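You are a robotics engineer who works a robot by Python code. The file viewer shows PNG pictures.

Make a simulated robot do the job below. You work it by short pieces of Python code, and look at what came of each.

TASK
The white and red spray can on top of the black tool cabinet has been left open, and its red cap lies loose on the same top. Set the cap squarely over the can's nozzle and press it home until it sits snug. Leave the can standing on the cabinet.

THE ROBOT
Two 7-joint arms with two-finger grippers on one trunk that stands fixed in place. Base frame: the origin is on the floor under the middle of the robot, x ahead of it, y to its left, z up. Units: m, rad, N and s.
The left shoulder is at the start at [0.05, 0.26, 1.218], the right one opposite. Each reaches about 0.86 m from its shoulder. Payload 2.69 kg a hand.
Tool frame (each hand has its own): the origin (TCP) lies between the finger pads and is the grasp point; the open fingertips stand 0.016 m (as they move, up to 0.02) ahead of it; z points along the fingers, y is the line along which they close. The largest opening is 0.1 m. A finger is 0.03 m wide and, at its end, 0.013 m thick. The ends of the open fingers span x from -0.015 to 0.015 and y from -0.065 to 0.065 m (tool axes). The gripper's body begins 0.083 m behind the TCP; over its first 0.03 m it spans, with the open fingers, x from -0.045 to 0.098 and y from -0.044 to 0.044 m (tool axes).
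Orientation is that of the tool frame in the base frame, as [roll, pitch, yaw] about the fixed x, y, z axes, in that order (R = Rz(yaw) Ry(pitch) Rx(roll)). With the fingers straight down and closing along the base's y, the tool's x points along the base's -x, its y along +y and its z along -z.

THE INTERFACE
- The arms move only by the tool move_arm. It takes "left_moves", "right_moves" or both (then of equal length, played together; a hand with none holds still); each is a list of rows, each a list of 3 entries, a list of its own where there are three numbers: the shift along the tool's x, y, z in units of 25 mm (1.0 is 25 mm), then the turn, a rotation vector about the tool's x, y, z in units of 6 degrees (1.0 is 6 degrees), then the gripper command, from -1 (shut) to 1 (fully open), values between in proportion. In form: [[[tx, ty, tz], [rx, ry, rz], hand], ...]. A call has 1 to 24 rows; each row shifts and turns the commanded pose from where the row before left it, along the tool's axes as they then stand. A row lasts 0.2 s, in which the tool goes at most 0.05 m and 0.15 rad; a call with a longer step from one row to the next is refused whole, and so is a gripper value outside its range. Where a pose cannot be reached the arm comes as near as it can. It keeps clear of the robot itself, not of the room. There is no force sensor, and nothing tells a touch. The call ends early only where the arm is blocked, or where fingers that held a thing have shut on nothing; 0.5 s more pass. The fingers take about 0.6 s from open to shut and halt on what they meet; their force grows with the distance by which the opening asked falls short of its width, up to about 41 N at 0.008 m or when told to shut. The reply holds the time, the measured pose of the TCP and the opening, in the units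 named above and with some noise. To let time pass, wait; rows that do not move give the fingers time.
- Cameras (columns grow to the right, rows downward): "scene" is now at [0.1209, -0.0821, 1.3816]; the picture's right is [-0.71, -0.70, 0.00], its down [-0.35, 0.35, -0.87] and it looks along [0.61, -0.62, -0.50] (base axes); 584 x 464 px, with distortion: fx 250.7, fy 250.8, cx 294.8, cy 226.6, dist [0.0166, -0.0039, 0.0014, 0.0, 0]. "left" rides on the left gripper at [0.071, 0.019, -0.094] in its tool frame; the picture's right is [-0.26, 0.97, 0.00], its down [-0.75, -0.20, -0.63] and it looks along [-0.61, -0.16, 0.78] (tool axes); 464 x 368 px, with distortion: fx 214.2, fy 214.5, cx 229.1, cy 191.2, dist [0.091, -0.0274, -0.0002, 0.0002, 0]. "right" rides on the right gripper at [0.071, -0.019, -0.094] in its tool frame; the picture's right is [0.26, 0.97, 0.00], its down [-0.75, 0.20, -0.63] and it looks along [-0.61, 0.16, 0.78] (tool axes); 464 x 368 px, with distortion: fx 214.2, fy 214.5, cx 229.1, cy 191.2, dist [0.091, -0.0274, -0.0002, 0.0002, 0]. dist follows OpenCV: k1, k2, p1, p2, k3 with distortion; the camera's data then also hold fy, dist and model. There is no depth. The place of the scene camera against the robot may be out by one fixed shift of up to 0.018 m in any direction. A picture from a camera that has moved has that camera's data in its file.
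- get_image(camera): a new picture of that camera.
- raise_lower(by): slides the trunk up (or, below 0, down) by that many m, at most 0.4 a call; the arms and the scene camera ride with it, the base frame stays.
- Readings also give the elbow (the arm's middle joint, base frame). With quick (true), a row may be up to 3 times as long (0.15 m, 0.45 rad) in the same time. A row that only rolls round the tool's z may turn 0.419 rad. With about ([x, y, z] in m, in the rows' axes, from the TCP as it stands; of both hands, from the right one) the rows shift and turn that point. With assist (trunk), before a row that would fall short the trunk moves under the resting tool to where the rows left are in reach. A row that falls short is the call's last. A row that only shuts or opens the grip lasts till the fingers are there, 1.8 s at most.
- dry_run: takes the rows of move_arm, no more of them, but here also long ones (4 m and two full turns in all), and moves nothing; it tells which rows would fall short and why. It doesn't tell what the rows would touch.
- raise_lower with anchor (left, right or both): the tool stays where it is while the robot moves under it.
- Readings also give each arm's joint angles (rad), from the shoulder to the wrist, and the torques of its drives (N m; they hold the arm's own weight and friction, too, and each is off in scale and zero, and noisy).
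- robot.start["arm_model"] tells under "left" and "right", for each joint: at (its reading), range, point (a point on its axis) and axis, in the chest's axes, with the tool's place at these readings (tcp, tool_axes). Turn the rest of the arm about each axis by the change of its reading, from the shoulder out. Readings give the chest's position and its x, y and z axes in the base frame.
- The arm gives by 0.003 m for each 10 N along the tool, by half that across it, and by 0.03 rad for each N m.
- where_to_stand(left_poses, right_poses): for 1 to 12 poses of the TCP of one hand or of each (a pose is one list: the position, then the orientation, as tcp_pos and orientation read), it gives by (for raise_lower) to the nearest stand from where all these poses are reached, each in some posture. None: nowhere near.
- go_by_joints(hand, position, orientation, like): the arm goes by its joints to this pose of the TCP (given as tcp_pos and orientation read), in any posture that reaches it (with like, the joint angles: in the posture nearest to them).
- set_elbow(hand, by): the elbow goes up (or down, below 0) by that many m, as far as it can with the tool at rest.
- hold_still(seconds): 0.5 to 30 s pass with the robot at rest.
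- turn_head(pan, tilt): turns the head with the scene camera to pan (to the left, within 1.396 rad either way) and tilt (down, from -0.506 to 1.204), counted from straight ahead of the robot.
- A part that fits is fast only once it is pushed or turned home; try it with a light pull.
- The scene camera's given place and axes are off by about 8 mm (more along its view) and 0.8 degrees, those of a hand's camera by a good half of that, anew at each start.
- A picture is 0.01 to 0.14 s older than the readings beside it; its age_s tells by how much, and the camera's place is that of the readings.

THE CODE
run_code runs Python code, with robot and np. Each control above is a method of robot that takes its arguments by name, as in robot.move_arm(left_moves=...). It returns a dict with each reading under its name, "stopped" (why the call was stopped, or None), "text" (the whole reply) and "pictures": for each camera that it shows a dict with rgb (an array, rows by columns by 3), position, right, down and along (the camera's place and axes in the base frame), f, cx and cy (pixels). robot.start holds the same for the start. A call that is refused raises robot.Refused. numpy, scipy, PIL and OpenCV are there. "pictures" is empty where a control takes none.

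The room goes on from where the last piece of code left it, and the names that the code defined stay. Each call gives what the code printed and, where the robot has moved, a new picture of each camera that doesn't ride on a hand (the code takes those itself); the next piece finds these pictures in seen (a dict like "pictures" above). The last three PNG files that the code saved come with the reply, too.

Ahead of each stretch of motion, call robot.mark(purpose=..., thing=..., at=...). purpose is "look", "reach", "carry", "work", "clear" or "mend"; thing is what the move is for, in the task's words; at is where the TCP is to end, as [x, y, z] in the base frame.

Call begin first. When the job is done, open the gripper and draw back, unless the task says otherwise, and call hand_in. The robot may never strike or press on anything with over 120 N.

Request:
begin()

```text
The code runs in /workdir/runs/start0.
time_s: 0.0
left_tcp_pos: [0.3707, -0.0687, 1.296]
left_orientation: [3.141, 0.0, -3.141]
left_width: 0.0999
left_joint angles: [2.073, -0.044, -1.278, 1.314, -1.122, 1.925, -1.627]
left_joint torques: [14.23, 3.86, 6.17, -2.26, -0.06, 0.03, -0.08]
left_elbow: [0.3393, 0.2306, 1.3816]
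right_tcp_pos: [0.2736, -0.3501, 1.3044]
right_orientation: [3.141, 0.0, -3.141]
right_width: 0.1001
right_joint angles: [0.253, 2.204, 0.415, 2.028, -0.682, 1.808, -2.515]
right_joint torques: [2.84, 8.21, 3.01, -5.78, 0.15, -0.19, 0.07]
right_elbow: [0.0152, -0.5234, 1.4183]
trunk travel left (down, up): [-0.276, 0.047]
chest position: [0.0004, -0.0001, 1.2166]
chest axes: [[1.0, 0.0, 0.0], [0.0, 1.0, 0.0], [0.0, 0.0, 1.0]]
head pan, tilt: [-0.792, 0.52]
at 0 s; pictures: scene
```

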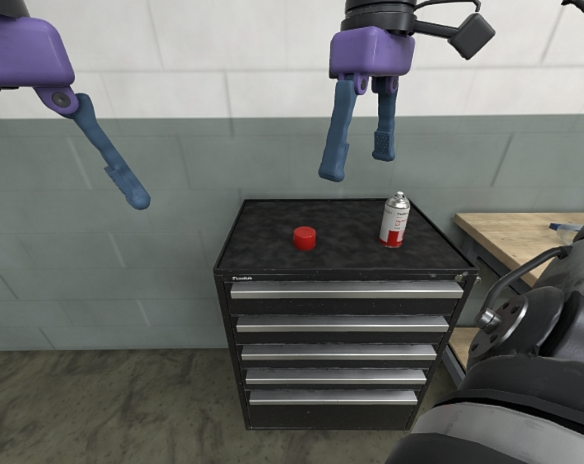

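```python
import numpy as np, cv2
from PIL import Image
print(robot.start.keys())
print(robot.start['arm_model'])
P={}
for c in ['scene','left','right']:
    r=robot.get_image(camera=c)
    p=r['pictures'][c]
    P[c]=p
    print(c,{k:v for k,v in p.items() if k!='rgb'})
    im=Image.fromarray(p['rgb']); im.resize((im.width*2,im.height*2),Image.LANCZOS).save(f'{c}0.png')
print(r['text'])
```

```text
dict_keys(['stopped', 'text', 'time_s', 'left_tcp_pos', 'left_orientation', 'left_width', 'left_joint angles', 'left_joint torques', 'left_elbow', 'right_tcp_pos', 'right_orientation', 'right_width', 'right_joint angles', 'right_joint torques', 'right_elbow', 'trunk travel left (down, up)', 'chest position', 'chest axes', 'head pan, tilt', 'pictures', 'arm_model'])
{'left': {'at': [2.07293, -0.04294, -1.27828, 1.31458, -1.12277, 1.92545, -1.627], 'range': [[-1.15192, 2.96706], [-0.40143, 2.56563], [-2.56563, 2.56563], [0.03491, 2.51327], [-2.86234, 2.86234], [-2.00713, 2.00713], [-3.00197, 3.00197]], 'point': [[0.05, 0.1914, 0.0], [0.05, 0.26, 0.0], [0.1367, 0.2558, 0.0476], [0.3355, 0.2267, 0.1633], [0.3588, 0.1349, 0.207], [0.3703, -0.0689, 0.2826], [0.3703, -0.0689, 0.2276]], 'axis': [[0.0, -1.0, 0.0], [-0.4813, 0.0, 0.8766], [-0.8758, 0.0429, -0.4808], [0.45, -0.2881, -0.8453], [-0.0529, 0.9363, -0.3473], [0.9984, 0.0564, -0.0001], [0.0001, 0.0001, 1.0]], 'slides': [False, False, False, False, False, False, False], 'tcp': [0.3702, -0.0689, 0.0776], 'tool_axes': [[-1.0, -0.0002, 0.0001], [-0.0002, 1.0, -0.0001], [-0.0001, -0.0001, -1.0]]}, 'right': {'at': [0.25237, 2.20435, 0.41574, 2.02772, -0.68277, 1.80746, -2.51432], 'range': [[-1.15192, 2.96706], [-0.40143, 2.56563], [-2.56563, 2.56563], [0.03491, 2.51327], [-2.86234, 2.86234], [-2.00713, 2.00713], [-3.00197, 3.00197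]], 'point': [[0.05, -0.1914, 0.0], [0.05, -0.26, 0.0], [0.0354, -0.3398, 0.0567], [0.0173, -0.5212, 0.2], [0.1024, -0.4752, 0.2392], [0.2736, -0.3511, 0.2903], [0.2737, -0.3511, 0.2353]], 'axis': [[0.0, -1.0, 0.0], [-0.9683, 0.0, -0.2497], [-0.1478, -0.806, 0.5732], [-0.5753, 0.5415, 0.613], [0.7872, 0.5702, 0.235], [-0.5865, 0.8099, -0.0004], [0.0007, 0.0, -1.0]], 'slides': [False, False, False, False, False, False, False], 'tcp': [0.2738, -0.3511, 0.0853], 'tool_axes': [[-1.0, 0.0005, -0.0007], [0.0005, 1.0, 0.0], [0.0007, 0.0, -1.0]]}}
scene {'position': array([ 0.1209, -0.0821,  1.3816]), 'right': array([-0.7121, -0.7021,  0.    ]), 'down': array([-0.3489,  0.3538, -0.8678]), 'along': array([ 0.6093, -0.6179, -0.4969]), 'f': 250.7, 'cx': 294.8, 'cy': 226.6, 'fy': 250.8, 'dist': array([ 0.0166, -0.0039,  0.0014,  0.    ,  0.    ]), 'model': 'radial', 'age_s': 0.035}
left {'position': array([ 0.3012, -0.0498,  1.3881]), 'right': array([ 0.2561,  0.9666, -0.0015]), 'down': array([ 0.7513, -0.198 ,  0.6295]), 'along': array([ 0.6082, -0.1624, -0.777 ]), 'f': 214.2, 'cx': 229.1, 'cy': 191.2, 'fy': 214.5, 'dist': array([ 0.091 , -0.0274, -0.0002,  0.0002,  0.    ]), 'model': 'radial', 'age_s': 0.017}
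right {'position': array([ 0.2034, -0.3706,  1.3976]), 'right': array([-0.2569,  0.9664, -0.0016]), 'down': array([0.7512, 0.2006, 0.6288]), 'along': array([ 0.608 ,  0.1604, -0.7775]), 'f': 214.2, 'cx': 229.1, 'cy': 191.2, 'fy': 214.5, 'dist': array([ 0.091 , -0.0274, -0.0002,  0.0002,  0.    ]), 'model': 'radial', 'age_s': 0.016}
taken
at 0 s; pictures: scene0.png, left0.png, right0.png
```

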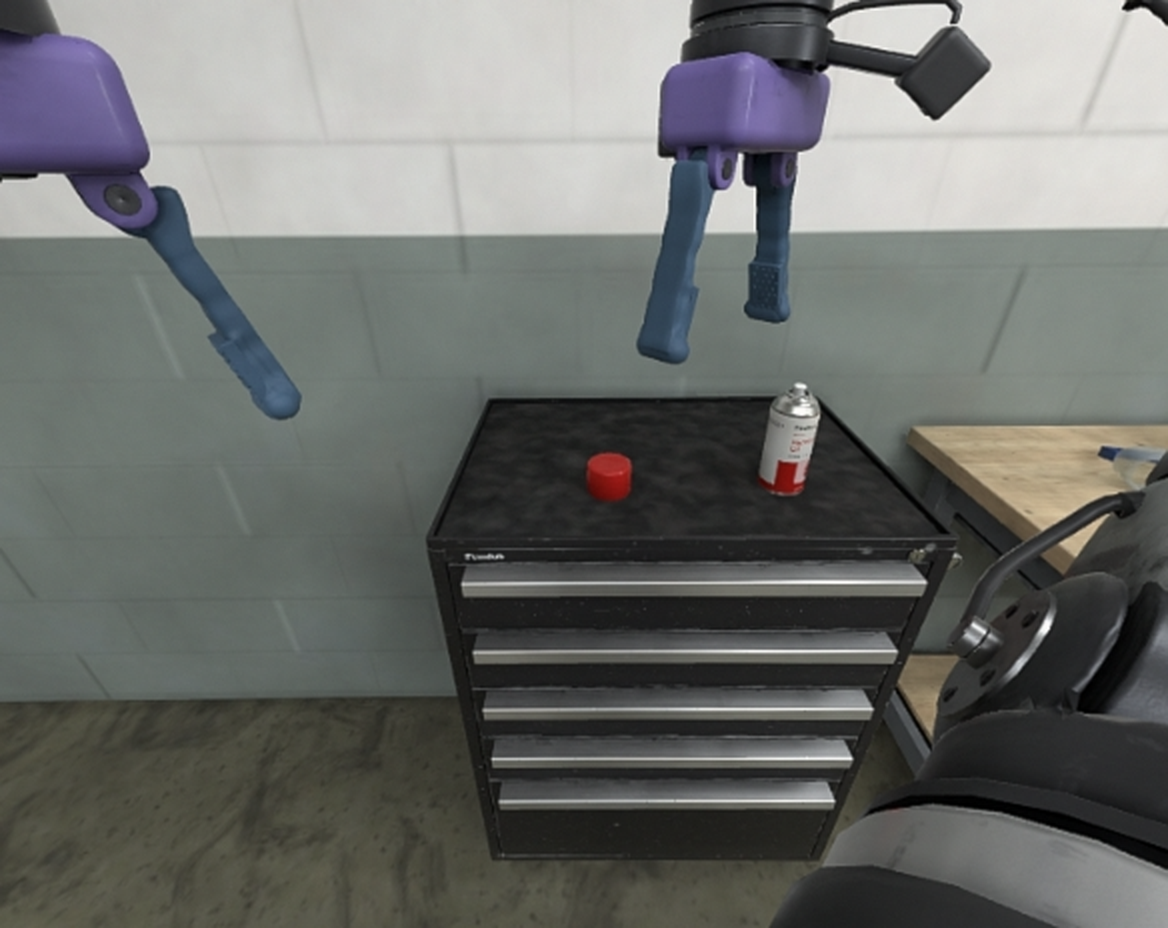

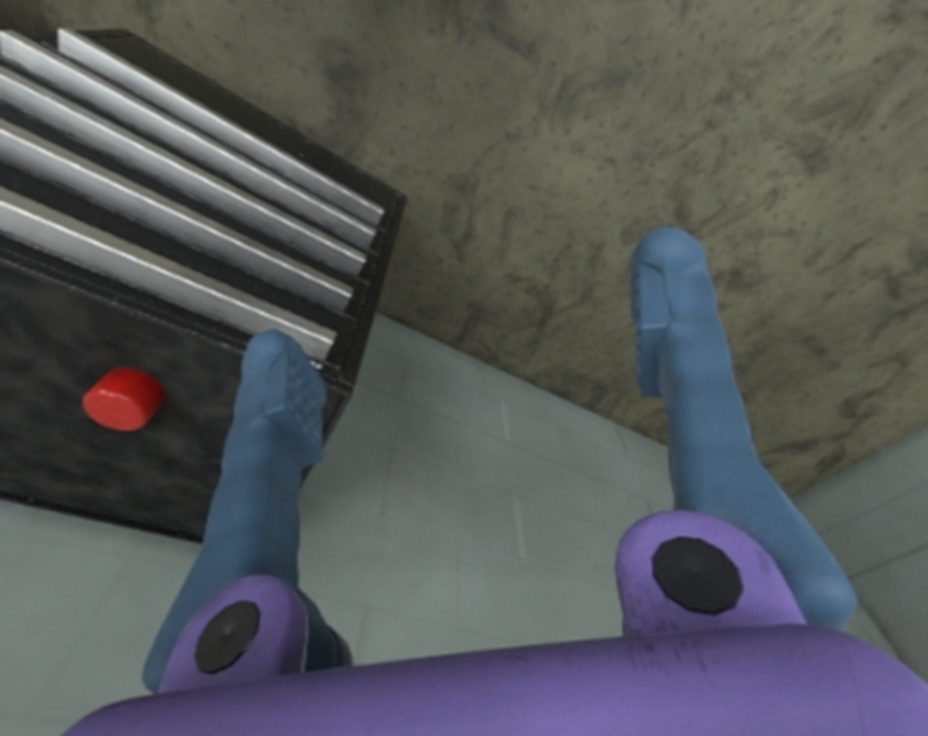

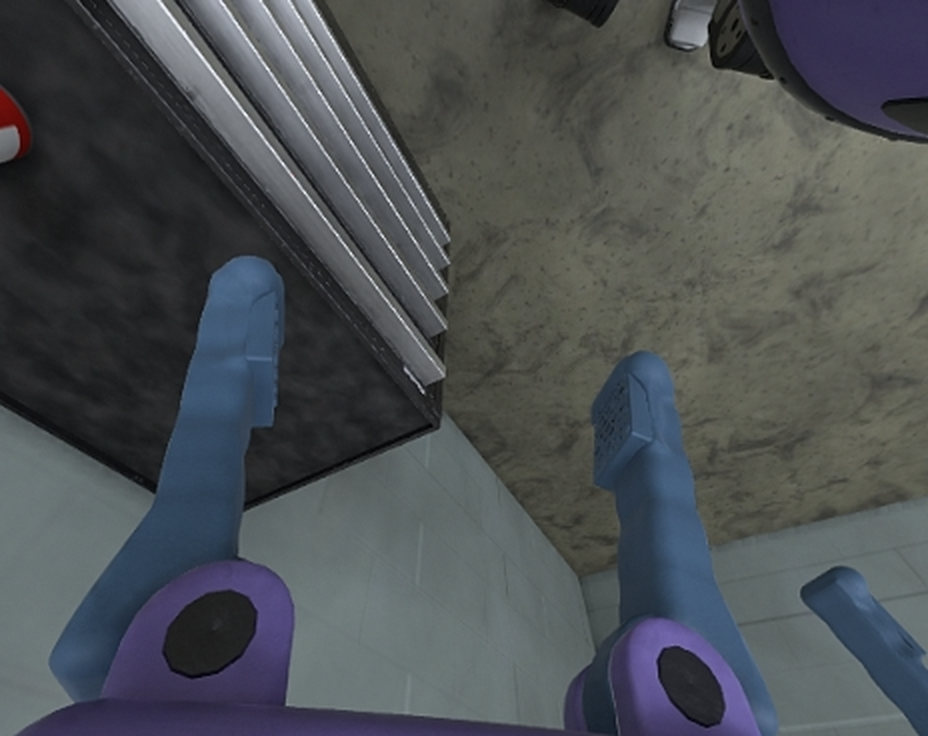

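```python
from scipy.spatial.transform import Rotation as Rot
def K(p): return np.array([[p['f'],0,p['cx']],[0,p['fy'],p['cy']],[0,0,1.]])
def RC(p): return np.stack([p['right'],p['down'],p['along']],1)
def ray(p,u,v):
    x=cv2.undistortPointsIter(np.array([[[u,v]]],float),K(p),np.array(p['dist']),None,None,(3,100,1e-9))[0,0]
    d=RC(p)@np.array([x[0],x[1],1.]); return np.array(p['position']),d/np.linalg.norm(d)
def proj(p,X):
    X=np.atleast_2d(X).astype(float); Xc=(X-p['position'])@RC(p)
    return cv2.projectPoints(Xc,np.zeros(3),np.zeros(3),K(p),np.array(p['dist']))[0][:,0]
def tri(rays):
    A=np.zeros((3,3));b=np.zeros(3)
    for o,d in rays:
        M=np.eye(3)-np.outer(d,d);A+=M;b+=M@o
    X=np.linalg.solve(A,b)
    return X,[np.linalg.norm(np.cross(X-o,d)) for o,d in rays]
def onz(p,u,v,z):
    o,d=ray(p,u,v);return o+d*(z-o[2])/d[2]
def crop(p,box,s,name):
    im=Image.fromarray(p['rgb']).crop(box); im=im.resize((im.width*s,im.height*s),Image.BICUBIC); im.save(name); return im
print(tri([ray(P['scene'],213.7,270.3),ray(P['left'],176,193),ray(P['right'],220,214)]))
print(tri([ray(P['scene'],304.3,231.5),ray(P['left'],58,204)]))
print(tri([ray(P['scene'],246,429),ray(P['left'],202,98)]))
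crop(P['scene'],(280,180,430,270),8,'a.png')
crop(P['left'],(20,160,110,240),8,'b.png')
crop(P['right'],(0,20,90,100),8,'c.png')
```

```text
(array([ 0.61538557, -0.2842287 ,  0.96656281]), [np.float64(0.008333194625493447), np.float64(0.01479674039054639), np.float64(0.008672854412750697)])
(array([ 0.54738109, -0.54925498,  0.99439185]), [np.float64(0.008344454340104288), np.float64(0.00834445434010442)])
(array([ 0.60180766, -0.28560864,  0.15958377]), [np.float64(0.0030561703801428165), np.float64(0.0030561703801428755)])
at 0 s; pictures: a.png, b.png, c.png
```

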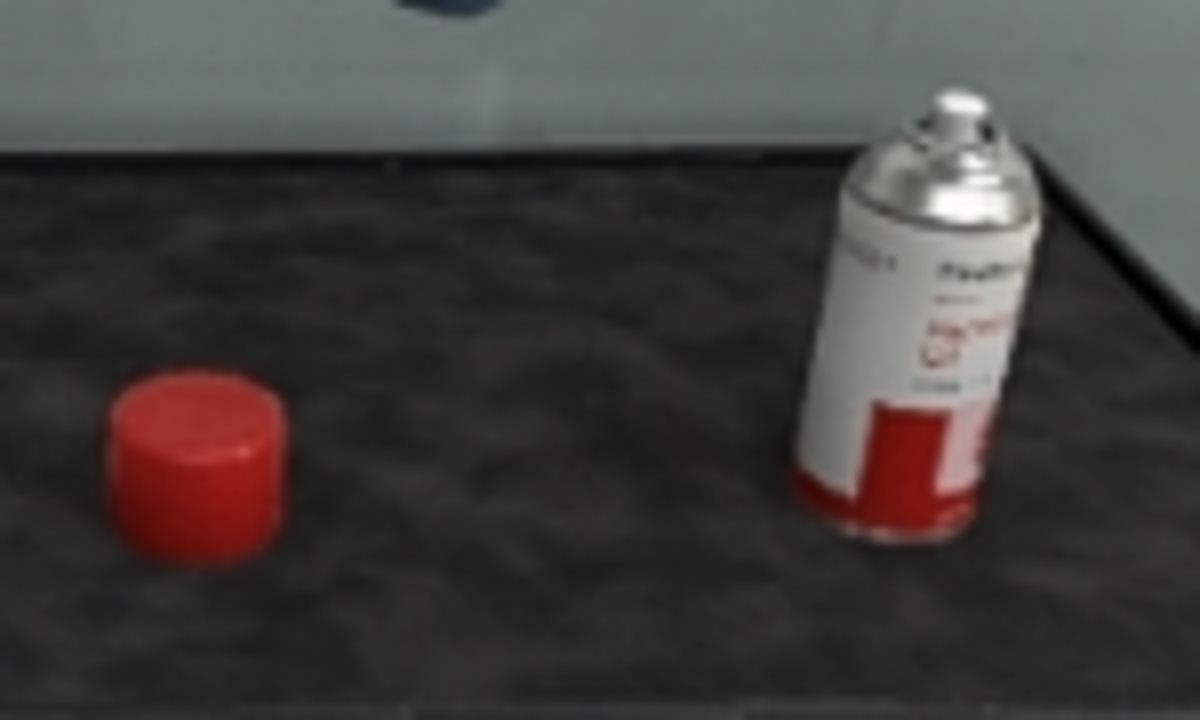

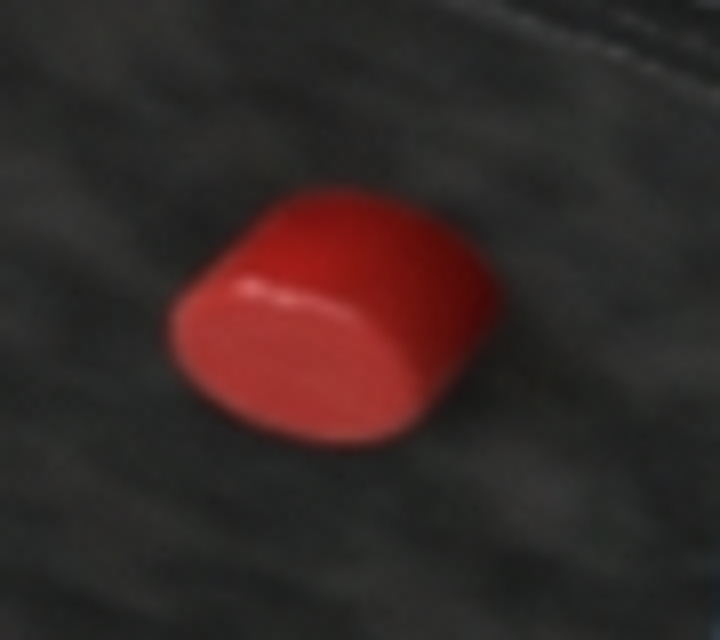

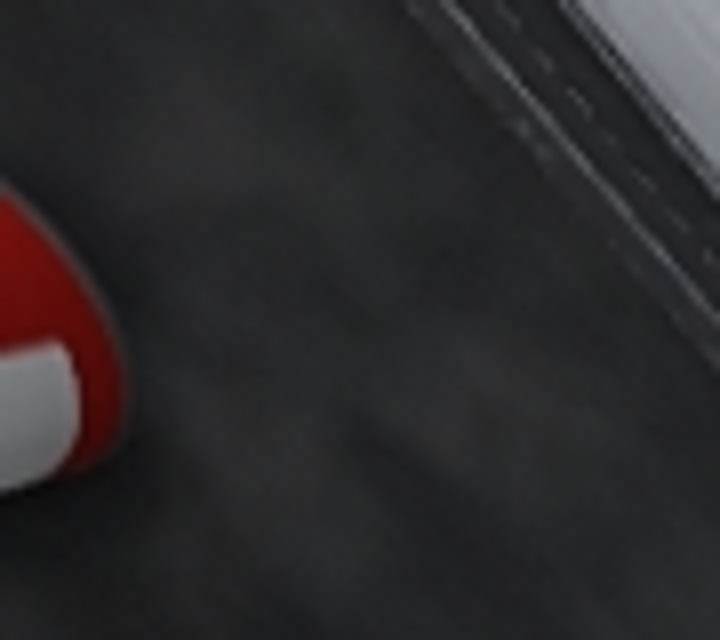

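```python
def vert(p,bot,top,z0=0):
    B=onz(p,*bot,z0); o,d=ray(p,*top)
    t=np.dot((B-o)[:2],d[:2])/np.dot(d[:2],d[:2]); return B,o+t*d
print(vert(P['scene'],(246,429),(213.7,270.3)))
print(vert(P['scene'],(409,429),(479,269.5)))
print(vert(P['left'],(202,98),(176,193)))
for z in [0.90,0.92,0.94,0.96]:
    print(z,onz(P['scene'],213.7,270.3,z).round(3),onz(P['left'],176,193,z).round(3))
    print('  backleft',onz(P['scene'],244,199,z).round(3),onz(P['right'],220,214,z).round(3))
    print('  cap',onz(P['scene'],304.2,231.5,z+.045).round(3),onz(P['left'],56.5,205.5,z+.045).round(3))
    print('  can',onz(P['scene'],390.5,240.5,z).round(3),onz(P['right'],15.5,68,z).round(3))
```

```text
(array([ 0.665358 , -0.3156541,  0.       ]), array([ 0.66636021, -0.31328952,  0.92788471]))
(array([ 0.13457079, -0.8411764 ,  0.        ]), array([ 0.14332692, -0.84091761,  0.92516703]))
(array([ 0.64022008, -0.31275788,  0.        ]), array([ 0.64760445, -0.30264093,  0.90344167]))
0.9 [ 0.7   -0.327  0.9  ] [ 0.65  -0.304  0.9  ]
  backleft [ 1.071 -0.7    0.9  ] [ 0.693 -0.272  0.9  ]
  cap [ 0.61  -0.624  0.945] [ 0.577 -0.605  0.945]
  can [ 0.403 -0.848  0.9  ] [ 0.402 -0.75   0.9  ]
0.92 [ 0.676 -0.317  0.92 ] [ 0.636 -0.294  0.92 ]
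  backleft [ 1.032 -0.674  0.92 ] [ 0.673 -0.276  0.92 ]
  cap [ 0.588 -0.599  0.965] [ 0.565 -0.58   0.965]
  can [ 0.391 -0.816  0.92 ] [ 0.394 -0.735  0.92 ]
0.94 [ 0.652 -0.307  0.94 ] [ 0.621 -0.284  0.94 ]
  backleft [ 0.992 -0.648  0.94 ] [ 0.653 -0.28   0.94 ]
  cap [ 0.565 -0.574  0.985] [ 0.553 -0.554  0.985]
  can [ 0.379 -0.784  0.94 ] [ 0.386 -0.72   0.94 ]
0.96 [ 0.628 -0.297  0.96 ] [ 0.607 -0.273  0.96 ]
  backleft [ 0.953 -0.623  0.96 ] [ 0.634 -0.284  0.96 ]
  cap [ 0.543 -0.549  1.005] [ 0.54  -0.529  1.005]
  can [ 0.368 -0.752  0.96 ] [ 0.378 -0.704  0.96 ]
at 0 s; pictures: none, as the robot has not moved
```

```python
def Rof(o): return Rot.from_euler('xyz',o).as_matrix()
def Rdown(az):  # fingers down, camera side looks toward azimuth az (deg)
    return Rot.from_euler('z',az,degrees=True).as_matrix()@np.diag([-1.,1,-1])
def eul(R): return Rot.from_matrix(R).as_euler('xyz').tolist()
def rows_from(poses,p0,R0,grips):
    rows=[];p=np.array(p0,float);R=R0
    for (q,S),g in zip(poses,grips):
        t=R.T@(q-p)/0.025; w=Rot.from_matrix(R.T@S).as_rotvec()/np.radians(6)
        rows.append([t.tolist(),w.tolist(),float(g)]);p=q;R=S
    return rows
def line(p0,R0,p1,R1,n,ease=True):
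    w=Rot.from_matrix(R0.T@R1).as_rotvec();out=[]
    for i in range(1,n+1):
        s=i/n
        if ease: s=0.5*s+0.5*(3*s*s-2*s**3)
        out.append((np.array(p0)+s*(np.array(p1)-np.array(p0)),R0@Rot.from_rotvec(w*s).as_matrix()))
    return out
st=robot.start
p0=np.array(st['right_tcp_pos']);R0=Rof(st['right_orientation'])
camT=R0.T@(P['right']['position']-p0); camR=R0.T@RC(P['right'])
print(camT,camR)
def fake(p,R):
    c=dict(P['right']);c['position']=np.array(p)+R@camT;M=R@camR
    c['right'],c['down'],c['along']=M.T;return c
def circ(c,r,z,n=60):
    a=np.linspace(0,2*np.pi,n,endpoint=False);return np.stack([c[0]+r*np.cos(a),c[1]+r*np.sin(a),np.full(n,z)],1)
tiles=[]
for az in [-60,-80,-100]:
    row=[]
    for p in [(0.42,-0.48,1.25),(0.50,-0.54,1.19),(0.56,-0.56,1.08)]:
        c=fake(p,Rdown(az));im=P['right']['rgb'].copy()
        for cc,zs,col in [((0.56,-0.56),(0.94,0.99),(255,0,0)),((0.385,-0.765),(0.94,1.0,1.08),(255,255,0))]:
            for z in zs:
                for u in proj(c,circ(cc,.033,z)):
                    if abs(u).max()<2000: cv2.circle(im,tuple(int(a) for a in u),1,col,-1)
        row.append(im)
    tiles.append(np.hstack(row))
Image.fromarray(np.vstack(tiles)).save('a.png')
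for az in [-60,-80,-100]:
    R=Rdown(az)
    poses=[(np.array(q),R) for q in [(0.5,-0.54,1.19),(0.56,-0.56,0.97),(0.56,-0.56,1.15),(0.385,-0.765,1.18),(0.385,-0.765,1.09)]]
    print(az,robot.dry_run(right_moves=rows_from(poses,p0,R0,[1]*5))['text'])
```

```text
[ 0.07021214 -0.02040315 -0.09321211] [[ 0.25632721 -0.75131875 -0.60809495]
 [ 0.96655096  0.20052739  0.15957882]
 [ 0.00217283 -0.62868127  0.77759471]]
-60 every row is in reach
-80 every row is in reach
-100 every row is in reach
at 0 s; pictures: scene, a.png
```

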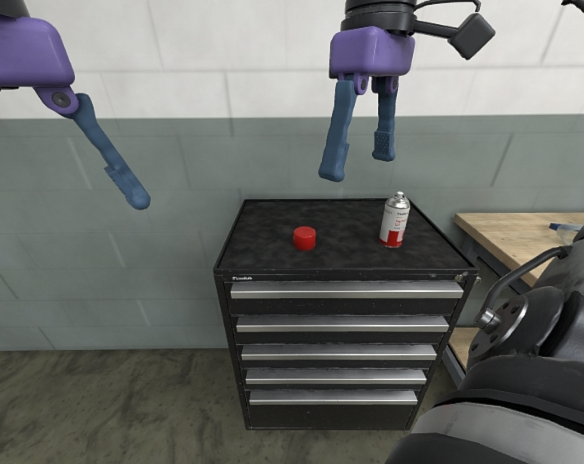

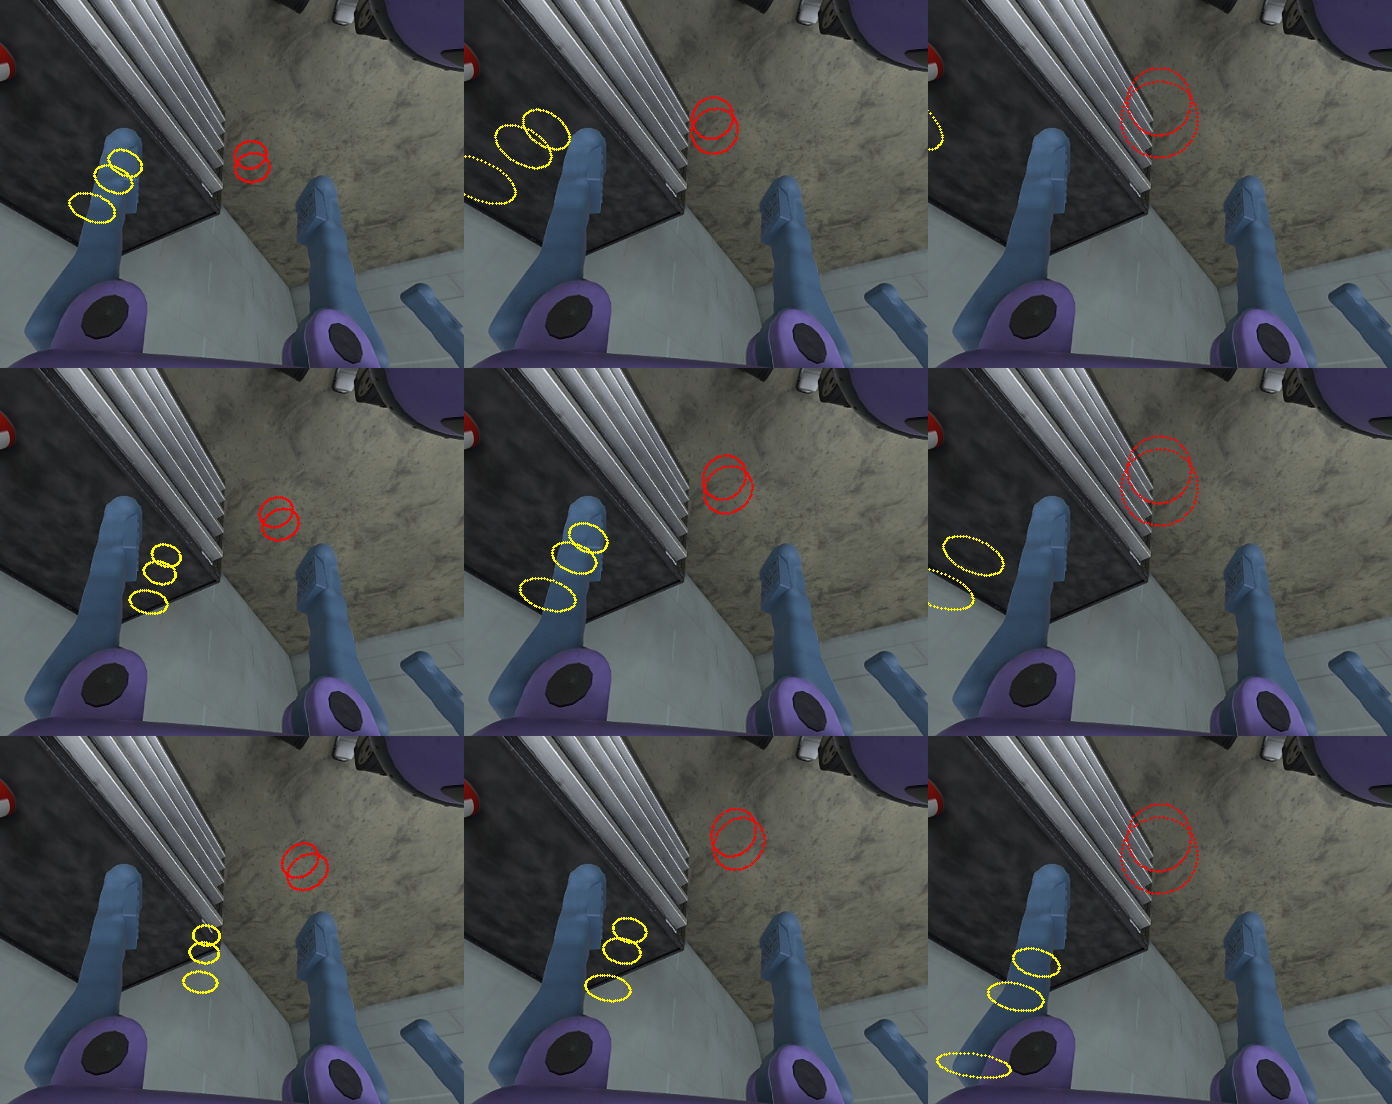

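```python
V=[]  # saved views
def snap(cam,n=3):
    ims=[];ps=[];Rs=[];tp=[];tR=[]
    for i in range(n):
        r=robot.get_image(camera=cam);p=r['pictures'][cam];ims.append(p['rgb'].astype(float));ps.append(p['position']);Rs.append(RC(p))
    p=dict(p);p['rgb']=np.mean(ims,0).round().astype(np.uint8);p['position']=np.mean(ps,0)
    M=Rot.from_matrix(np.array(Rs)).mean().as_matrix();p['right'],p['down'],p['along']=M.T
    p['cam']=cam;p['spread']=np.std(ps,0);p['r']={k:v for k,v in r.items() if k!='pictures'}
    return p
def show(p,name,s=2):
    im=Image.fromarray(p['rgb']); im.resize((im.width*s,im.height*s),Image.LANCZOS).save(name)
cmd=[p0.copy(),Rdown(0)]
def go(poses,grips,**kw):
    if np.isscalar(grips): grips=[grips]*len(poses)
    r=robot.move_arm(right_moves=rows_from(poses,cmd[0],cmd[1],grips),**kw)
    cmd[0],cmd[1]=np.array(poses[-1][0]),poses[-1][1]
    print('stopped',r['stopped'],'cmd',cmd[0].round(4),'meas',r['right_tcp_pos'],'rot err',Rot.from_matrix(Rof(r['right_orientation'])@cmd[1].T).as_rotvec().round(4),'w',r['right_width'])
    print(' q',r['right_joint angles'],'tau',r['right_joint torques'],'elbow',r['right_elbow'],'chest',r['chest position'])
    return r
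S0=snap('scene',6);L0=snap('left',6);V0=snap('right',6)
print(V0['spread'],V0['r'].keys())
tgt=np.array([0.48,-0.515,1.20])
robot.mark(purpose='reach',thing='red cap',at=[0.56,-0.56,0.975])
r1=go(line(cmd[0],cmd[1],tgt,Rdown(-52),9),1)
V1=snap('right',6);show(V1,'a.png');print(V1['position'],V1['spread'])
```

```text
[0. 0. 0.] dict_keys(['stopped', 'text', 'taken'])
stopped None cmd [ 0.48  -0.515  1.2  ] meas [0.4803, -0.515, 1.1974] rot err [-0.0041 -0.0012 -0.001 ] w 0.1001
 q [-0.419, 2.314, 0.25, 1.349, -0.859, 1.482, -2.231] tau [11.17, 10.49, 4.03, -5.5, 0.07, -0.11, 0.02] elbow [0.1597, -0.503, 1.4184] chest [0.0003, 0.0001, 1.2167]
[ 0.4217 -0.4695  1.2901] [0. 0. 0.]
at 2 s; pictures: scene, a.png
```

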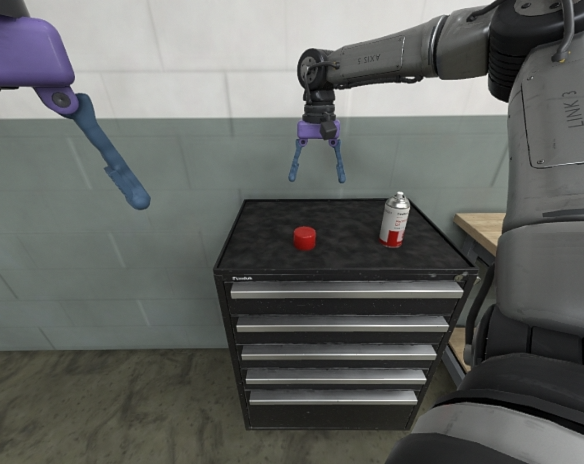

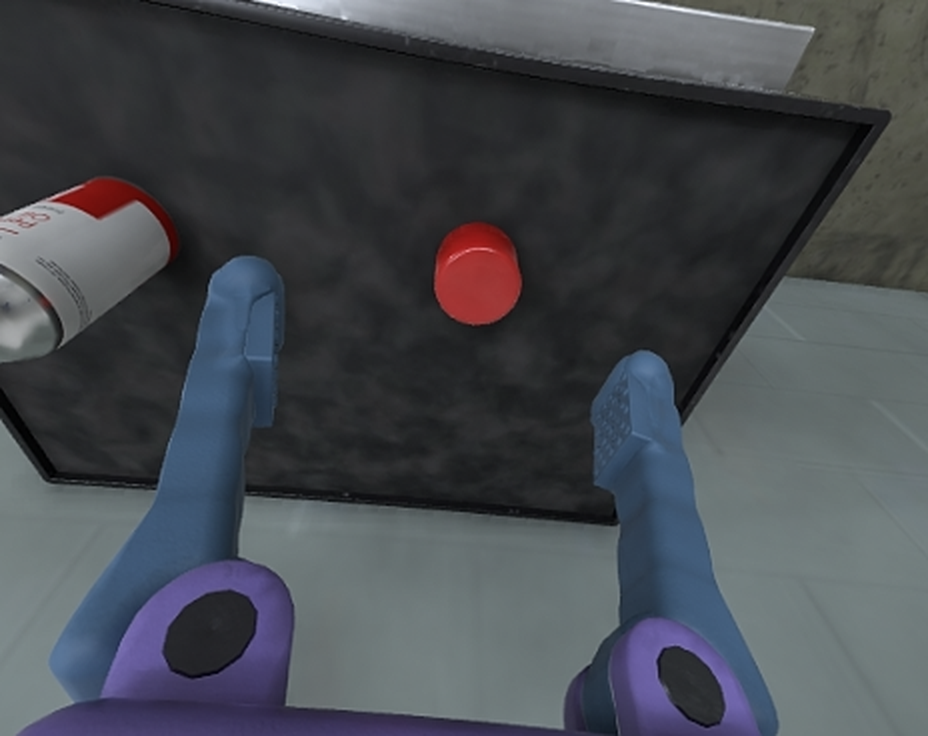

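```python
from scipy.optimize import least_squares
from scipy import ndimage as ndi
from scipy.spatial import ConvexHull
def red_contour(p,seed,s=6,thr=None):
    im=p['rgb'].astype(np.float32); red=im[...,0]-0.5*(im[...,1]+im[...,2])
    lab,_=ndi.label(red>25); m=lab==lab[int(seed[1]),int(seed[0])]; m=ndi.binary_fill_holes(m)
    cy,cx=ndi.center_of_mass(m); pts=[]
    Rch=im[...,0]
    for a in np.linspace(0,2*np.pi,90,endpoint=False):
        t=np.arange(0,200,0.1);xs=cx+t*np.cos(a);ys=cy+t*np.sin(a)
        mm=ndi.map_coordinates(m.astype(float),[ys,xs],order=1);i=np.argmax(mm<.5)
        v=ndi.map_coordinates(Rch,[ys,xs],order=1)
        if i<35: continue
        hi=v[i-28];lo=v[i+20];seg=v[i-28:i+20]
        if hi-lo<20: continue
        j=np.where(seg>(hi+lo)/2)[0].max()+i-28
        pts.append((xs[j],ys[j]))
    return np.array(pts)
def hull_dist(H,pts):
    h=ConvexHull(H);return (pts@h.equations[:,:2].T+h.equations[:,2]).max(1)
def capmodel(x,y,z0,r,h,ch=0.002):
    return np.vstack([circ((x,y),r,z0,90),circ((x,y),r,z0+h-ch,90),circ((x,y),r-ch,z0+h,90)])
cV1=red_contour(V1,(239,143));cS=red_contour(S0,(304,238));cL=red_contour(L0,(60,200))
def res(a,views):
    M=capmodel(*a);return np.concatenate([w*hull_dist(proj(p,M),c) for p,c,w in views])
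for z0 in [0.92,0.93,0.94,0.95]:
    for nm,p,c in [('V1',V1,cV1),('S',S0,cS),('L',L0,cL)]:
        f=least_squares(lambda b:res([b[0],b[1],z0,b[2],b[3]],[(p,c,1)]),[.56,-.56,.033,.05],x_scale=.01)
        print(z0,nm,f.x.round(4),np.std(f.fun).round(2))
print(tri([ray(V1,445,56.3),ray(V0,220,214)]))
print(tri([ray(V1,445,56.3),ray(L0,176,193)]))
print(tri([ray(V1,445,56.3),ray(S0,213.7,270.3)]))
crop(V1,(380,0,464,90),8,'a.png');crop(V0,(170,160,254,250),8,'b.png');crop(V1,(0,80,110,190),8,'c.png')
```

```text
0.92 V1 [ 0.5595 -0.5564  0.0356  0.0477] 0.12
0.92 S [ 0.5858 -0.5972  0.035   0.0482] 0.23
0.92 L [ 0.5634 -0.5771  0.0346  0.0478] 0.19
0.93 V1 [ 0.5557 -0.5541  0.0346  0.0464] 0.12
0.93 S [ 0.5757 -0.586   0.0343  0.0472] 0.23
0.93 L [ 0.5578 -0.5658  0.0338  0.0468] 0.19
0.94 V1 [ 0.552  -0.5517  0.0336  0.0452] 0.12
0.94 S [ 0.5656 -0.5748  0.0335  0.0462] 0.23
0.94 L [ 0.5522 -0.5546  0.0331  0.0458] 0.19
0.95 V1 [ 0.5483 -0.5494  0.0327  0.044 ] 0.12
0.95 S [ 0.5556 -0.5637  0.0328  0.0452] 0.23
0.95 L [ 0.5466 -0.5433  0.0324  0.0448] 0.19
(array([ 0.62285261, -0.28744646,  0.96747703]), [np.float64(0.0029190662614728487), np.float64(0.0029190662614730625)])
(array([ 0.62477299, -0.2813348 ,  0.94703857]), [np.float64(0.006785689845721198), np.float64(0.006785689845721379)])
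(array([ 0.61774183, -0.29200913,  0.96956109]), [np.float64(0.0010448080293627999), np.float64(0.0010448080293626895)])
at 2 s; pictures: a.png, b.png, c.png
```

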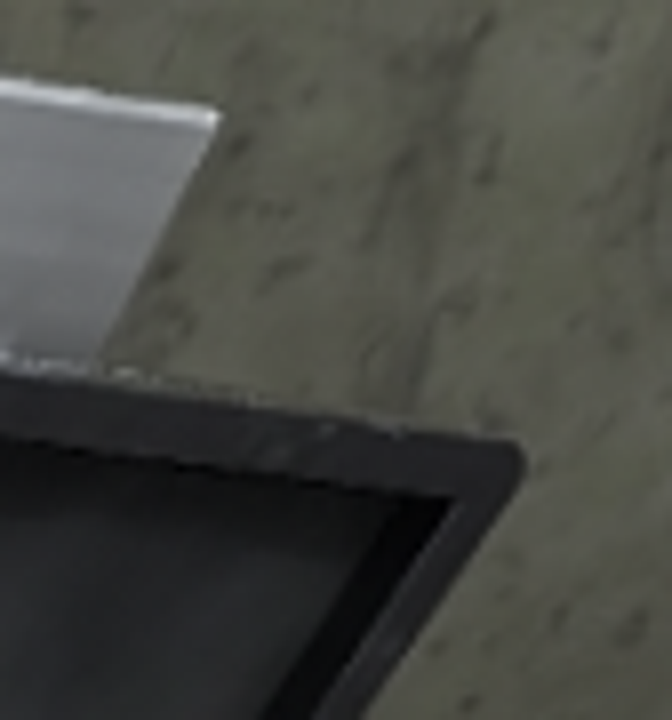

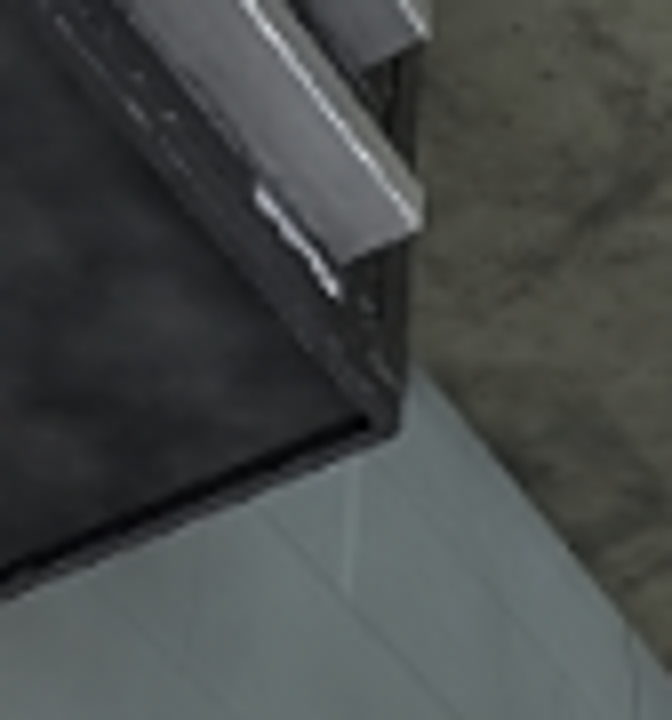

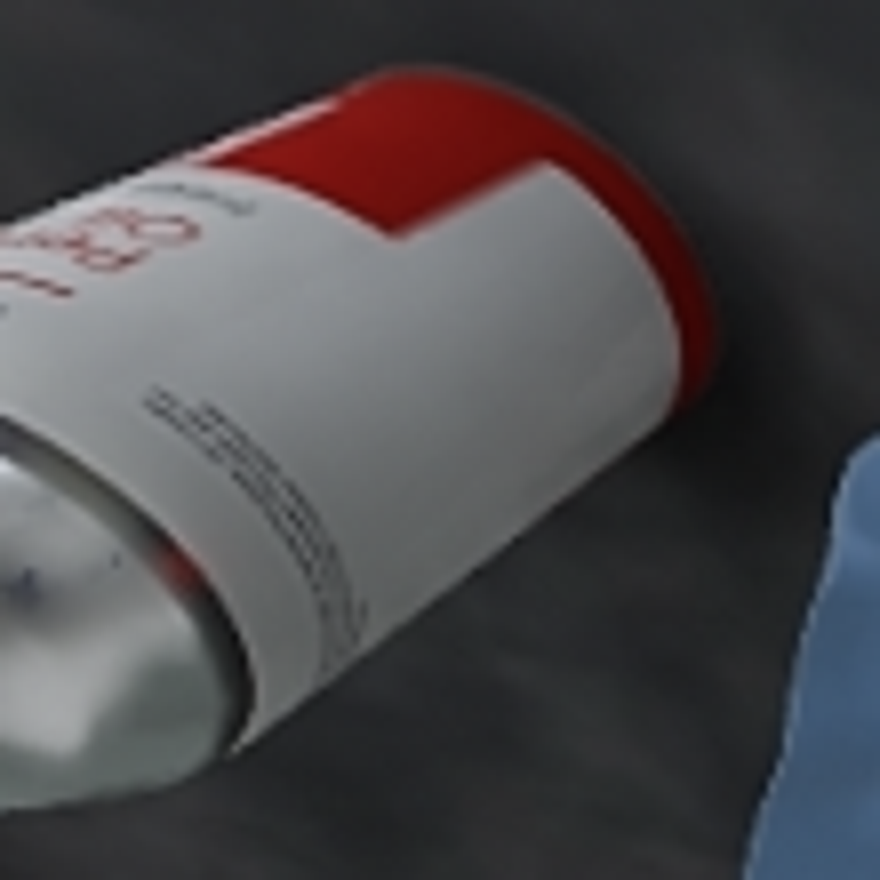

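```python
S1=snap('scene',6)
robot.mark(purpose='reach',thing='red cap',at=[0.549,-0.55,0.98])
r2=go(line(cmd[0],cmd[1],np.array([0.548,-0.550,1.05]),Rdown(-70),7),1)
V2=snap('right',6);S2=snap('scene',6);show(V2,'a.png')
cV2=red_contour(V2,(232,130))
f=least_squares(lambda b:res(b,[(V1,cV1,1),(V2,cV2,1)]),[.55,-.55,.95,.033,.045],x_scale=.01);print(f.x.round(4),np.std(f.fun))
for z0 in [0.94,0.95,0.96]:
    for nm,p,c in [('V1',V1,cV1),('V2',V2,cV2)]:
        f=least_squares(lambda b:res([b[0],b[1],z0,b[2],b[3]],[(p,c,1)]),[.56,-.56,.033,.05],x_scale=.01)
        print(z0,nm,f.x.round(4),np.std(f.fun).round(2))
```

```text
stopped None cmd [ 0.548 -0.55   1.05 ] meas [0.5471, -0.5518, 1.0504] rot err [-0.005   0.002   0.0011] w 0.1001
 q [-0.901, 2.353, 0.305, 1.086, -0.777, 1.225, -2.072] tau [13.9, 7.55, 3.17, -5.53, 0.23, -0.16, 0.04] elbow [0.2485, -0.4886, 1.3524] chest [0.0003, -0.0, 1.2167]
[ 0.5442 -0.5475  0.9605  0.031   0.0451] 0.48070367181737506
0.94 V1 [ 0.552  -0.5517  0.0336  0.0452] 0.12
0.94 V2 [ 0.5489 -0.5545  0.0348  0.0485] 0.22
0.95 V1 [ 0.5483 -0.5494  0.0327  0.044 ] 0.12
0.95 V2 [ 0.5468 -0.5514  0.0331  0.0462] 0.22
0.96 V1 [ 0.5446 -0.547   0.0317  0.0427] 0.12
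0.96 V2 [ 0.5447 -0.5484  0.0314  0.044 ] 0.22
at 4 s; pictures: scene, a.png
```

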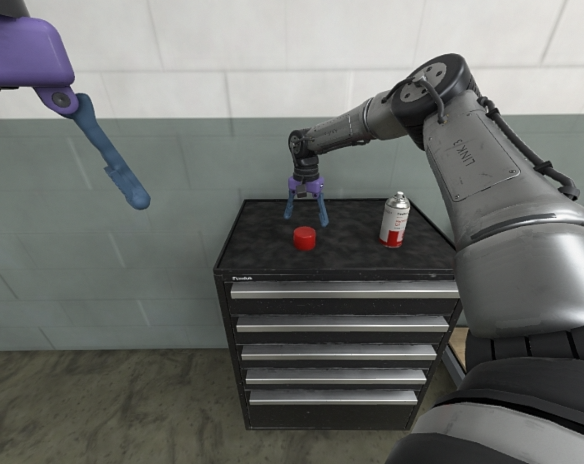

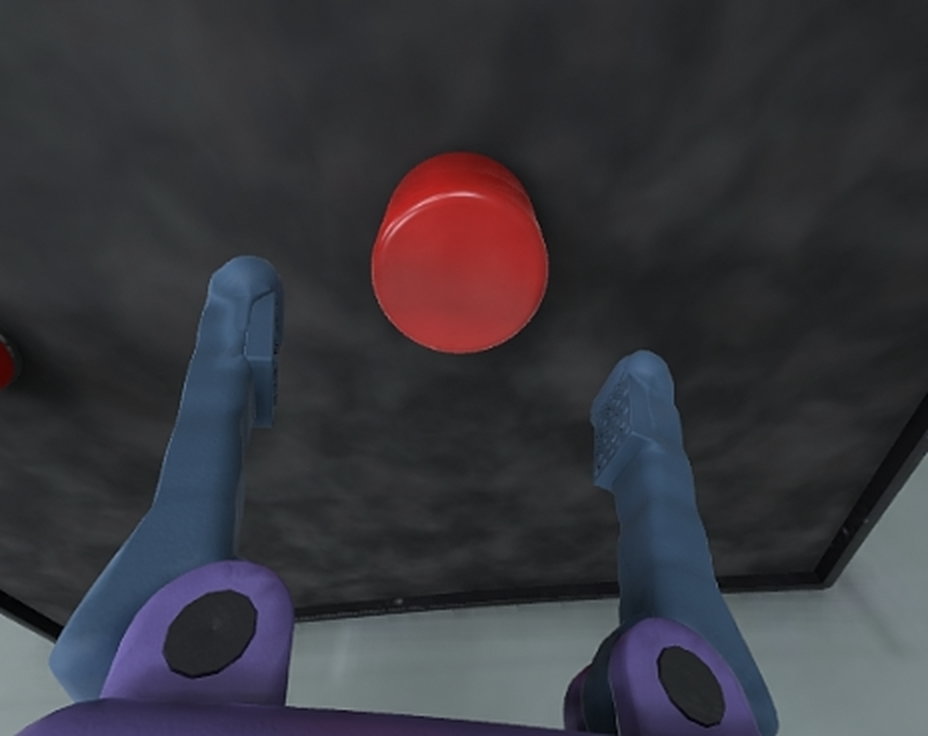

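```python
def capmodel(x,y,z0,r,h,ch=0.004):
    L=[circ((x,y),r,z0,90)]
    for a in np.linspace(0,np.pi/2,5): L.append(circ((x,y),r-ch+ch*np.cos(a),z0+h-ch+ch*np.sin(a),90))
    return np.vstack(L)
for bias in [0,0.2,0.4]:
    f=least_squares(lambda b:res(b,[(V1,cV1,1),(V2,cV2,1)])-bias,[.55,-.55,.95,.033,.045,.004],x_scale=.01);print(bias,f.x.round(4),np.std(f.fun))
def ortho(p,z,x0=0.25,y0=-0.95,n=650,res_=0.001):
    xs,ys=np.meshgrid(x0+np.arange(n)*res_,y0+np.arange(n)*res_)
    X=np.stack([xs.ravel(),ys.ravel(),np.full(n*n,z)],1)
    Xc=(X-p['position'])@RC(p);x=Xc[:,:2]/Xc[:,2:];r2=(x**2).sum(1,keepdims=True);d=p['dist']
    xd=x*(1+d[0]*r2+d[1]*r2**2);uv=xd*[p['f'],p['fy']]+[p['cx'],p['cy']];uv[(r2[:,0]>2.2)|(Xc[:,2]<0)]=-10
    uv=uv.reshape(n,n,2).astype(np.float32)
    return cv2.remap(p['rgb'],uv[...,0],uv[...,1],cv2.INTER_CUBIC)
o=[np.clip(ortho(p,0.955).astype(float)*3,0,255).astype(np.uint8) for p in (V0,V1,V2)]
Image.fromarray(np.hstack(o)).save('a.png')
crop(V2,(70,115,170,235),8,'b.png');crop(V2,(270,160,370,280),8,'c.png')
```

```text
0 [ 0.5442 -0.5476  0.9609  0.0311  0.0479  0.007 ] 0.46654340625410656
0.2 [ 0.5441 -0.5474  0.9616  0.0309  0.0475  0.0068] 0.44742602202348286
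0.4 [ 0.5439 -0.5472  0.9623  0.0306  0.0471  0.0066] 0.4333514335369733
at 4 s; pictures: a.png, b.png, c.png
```

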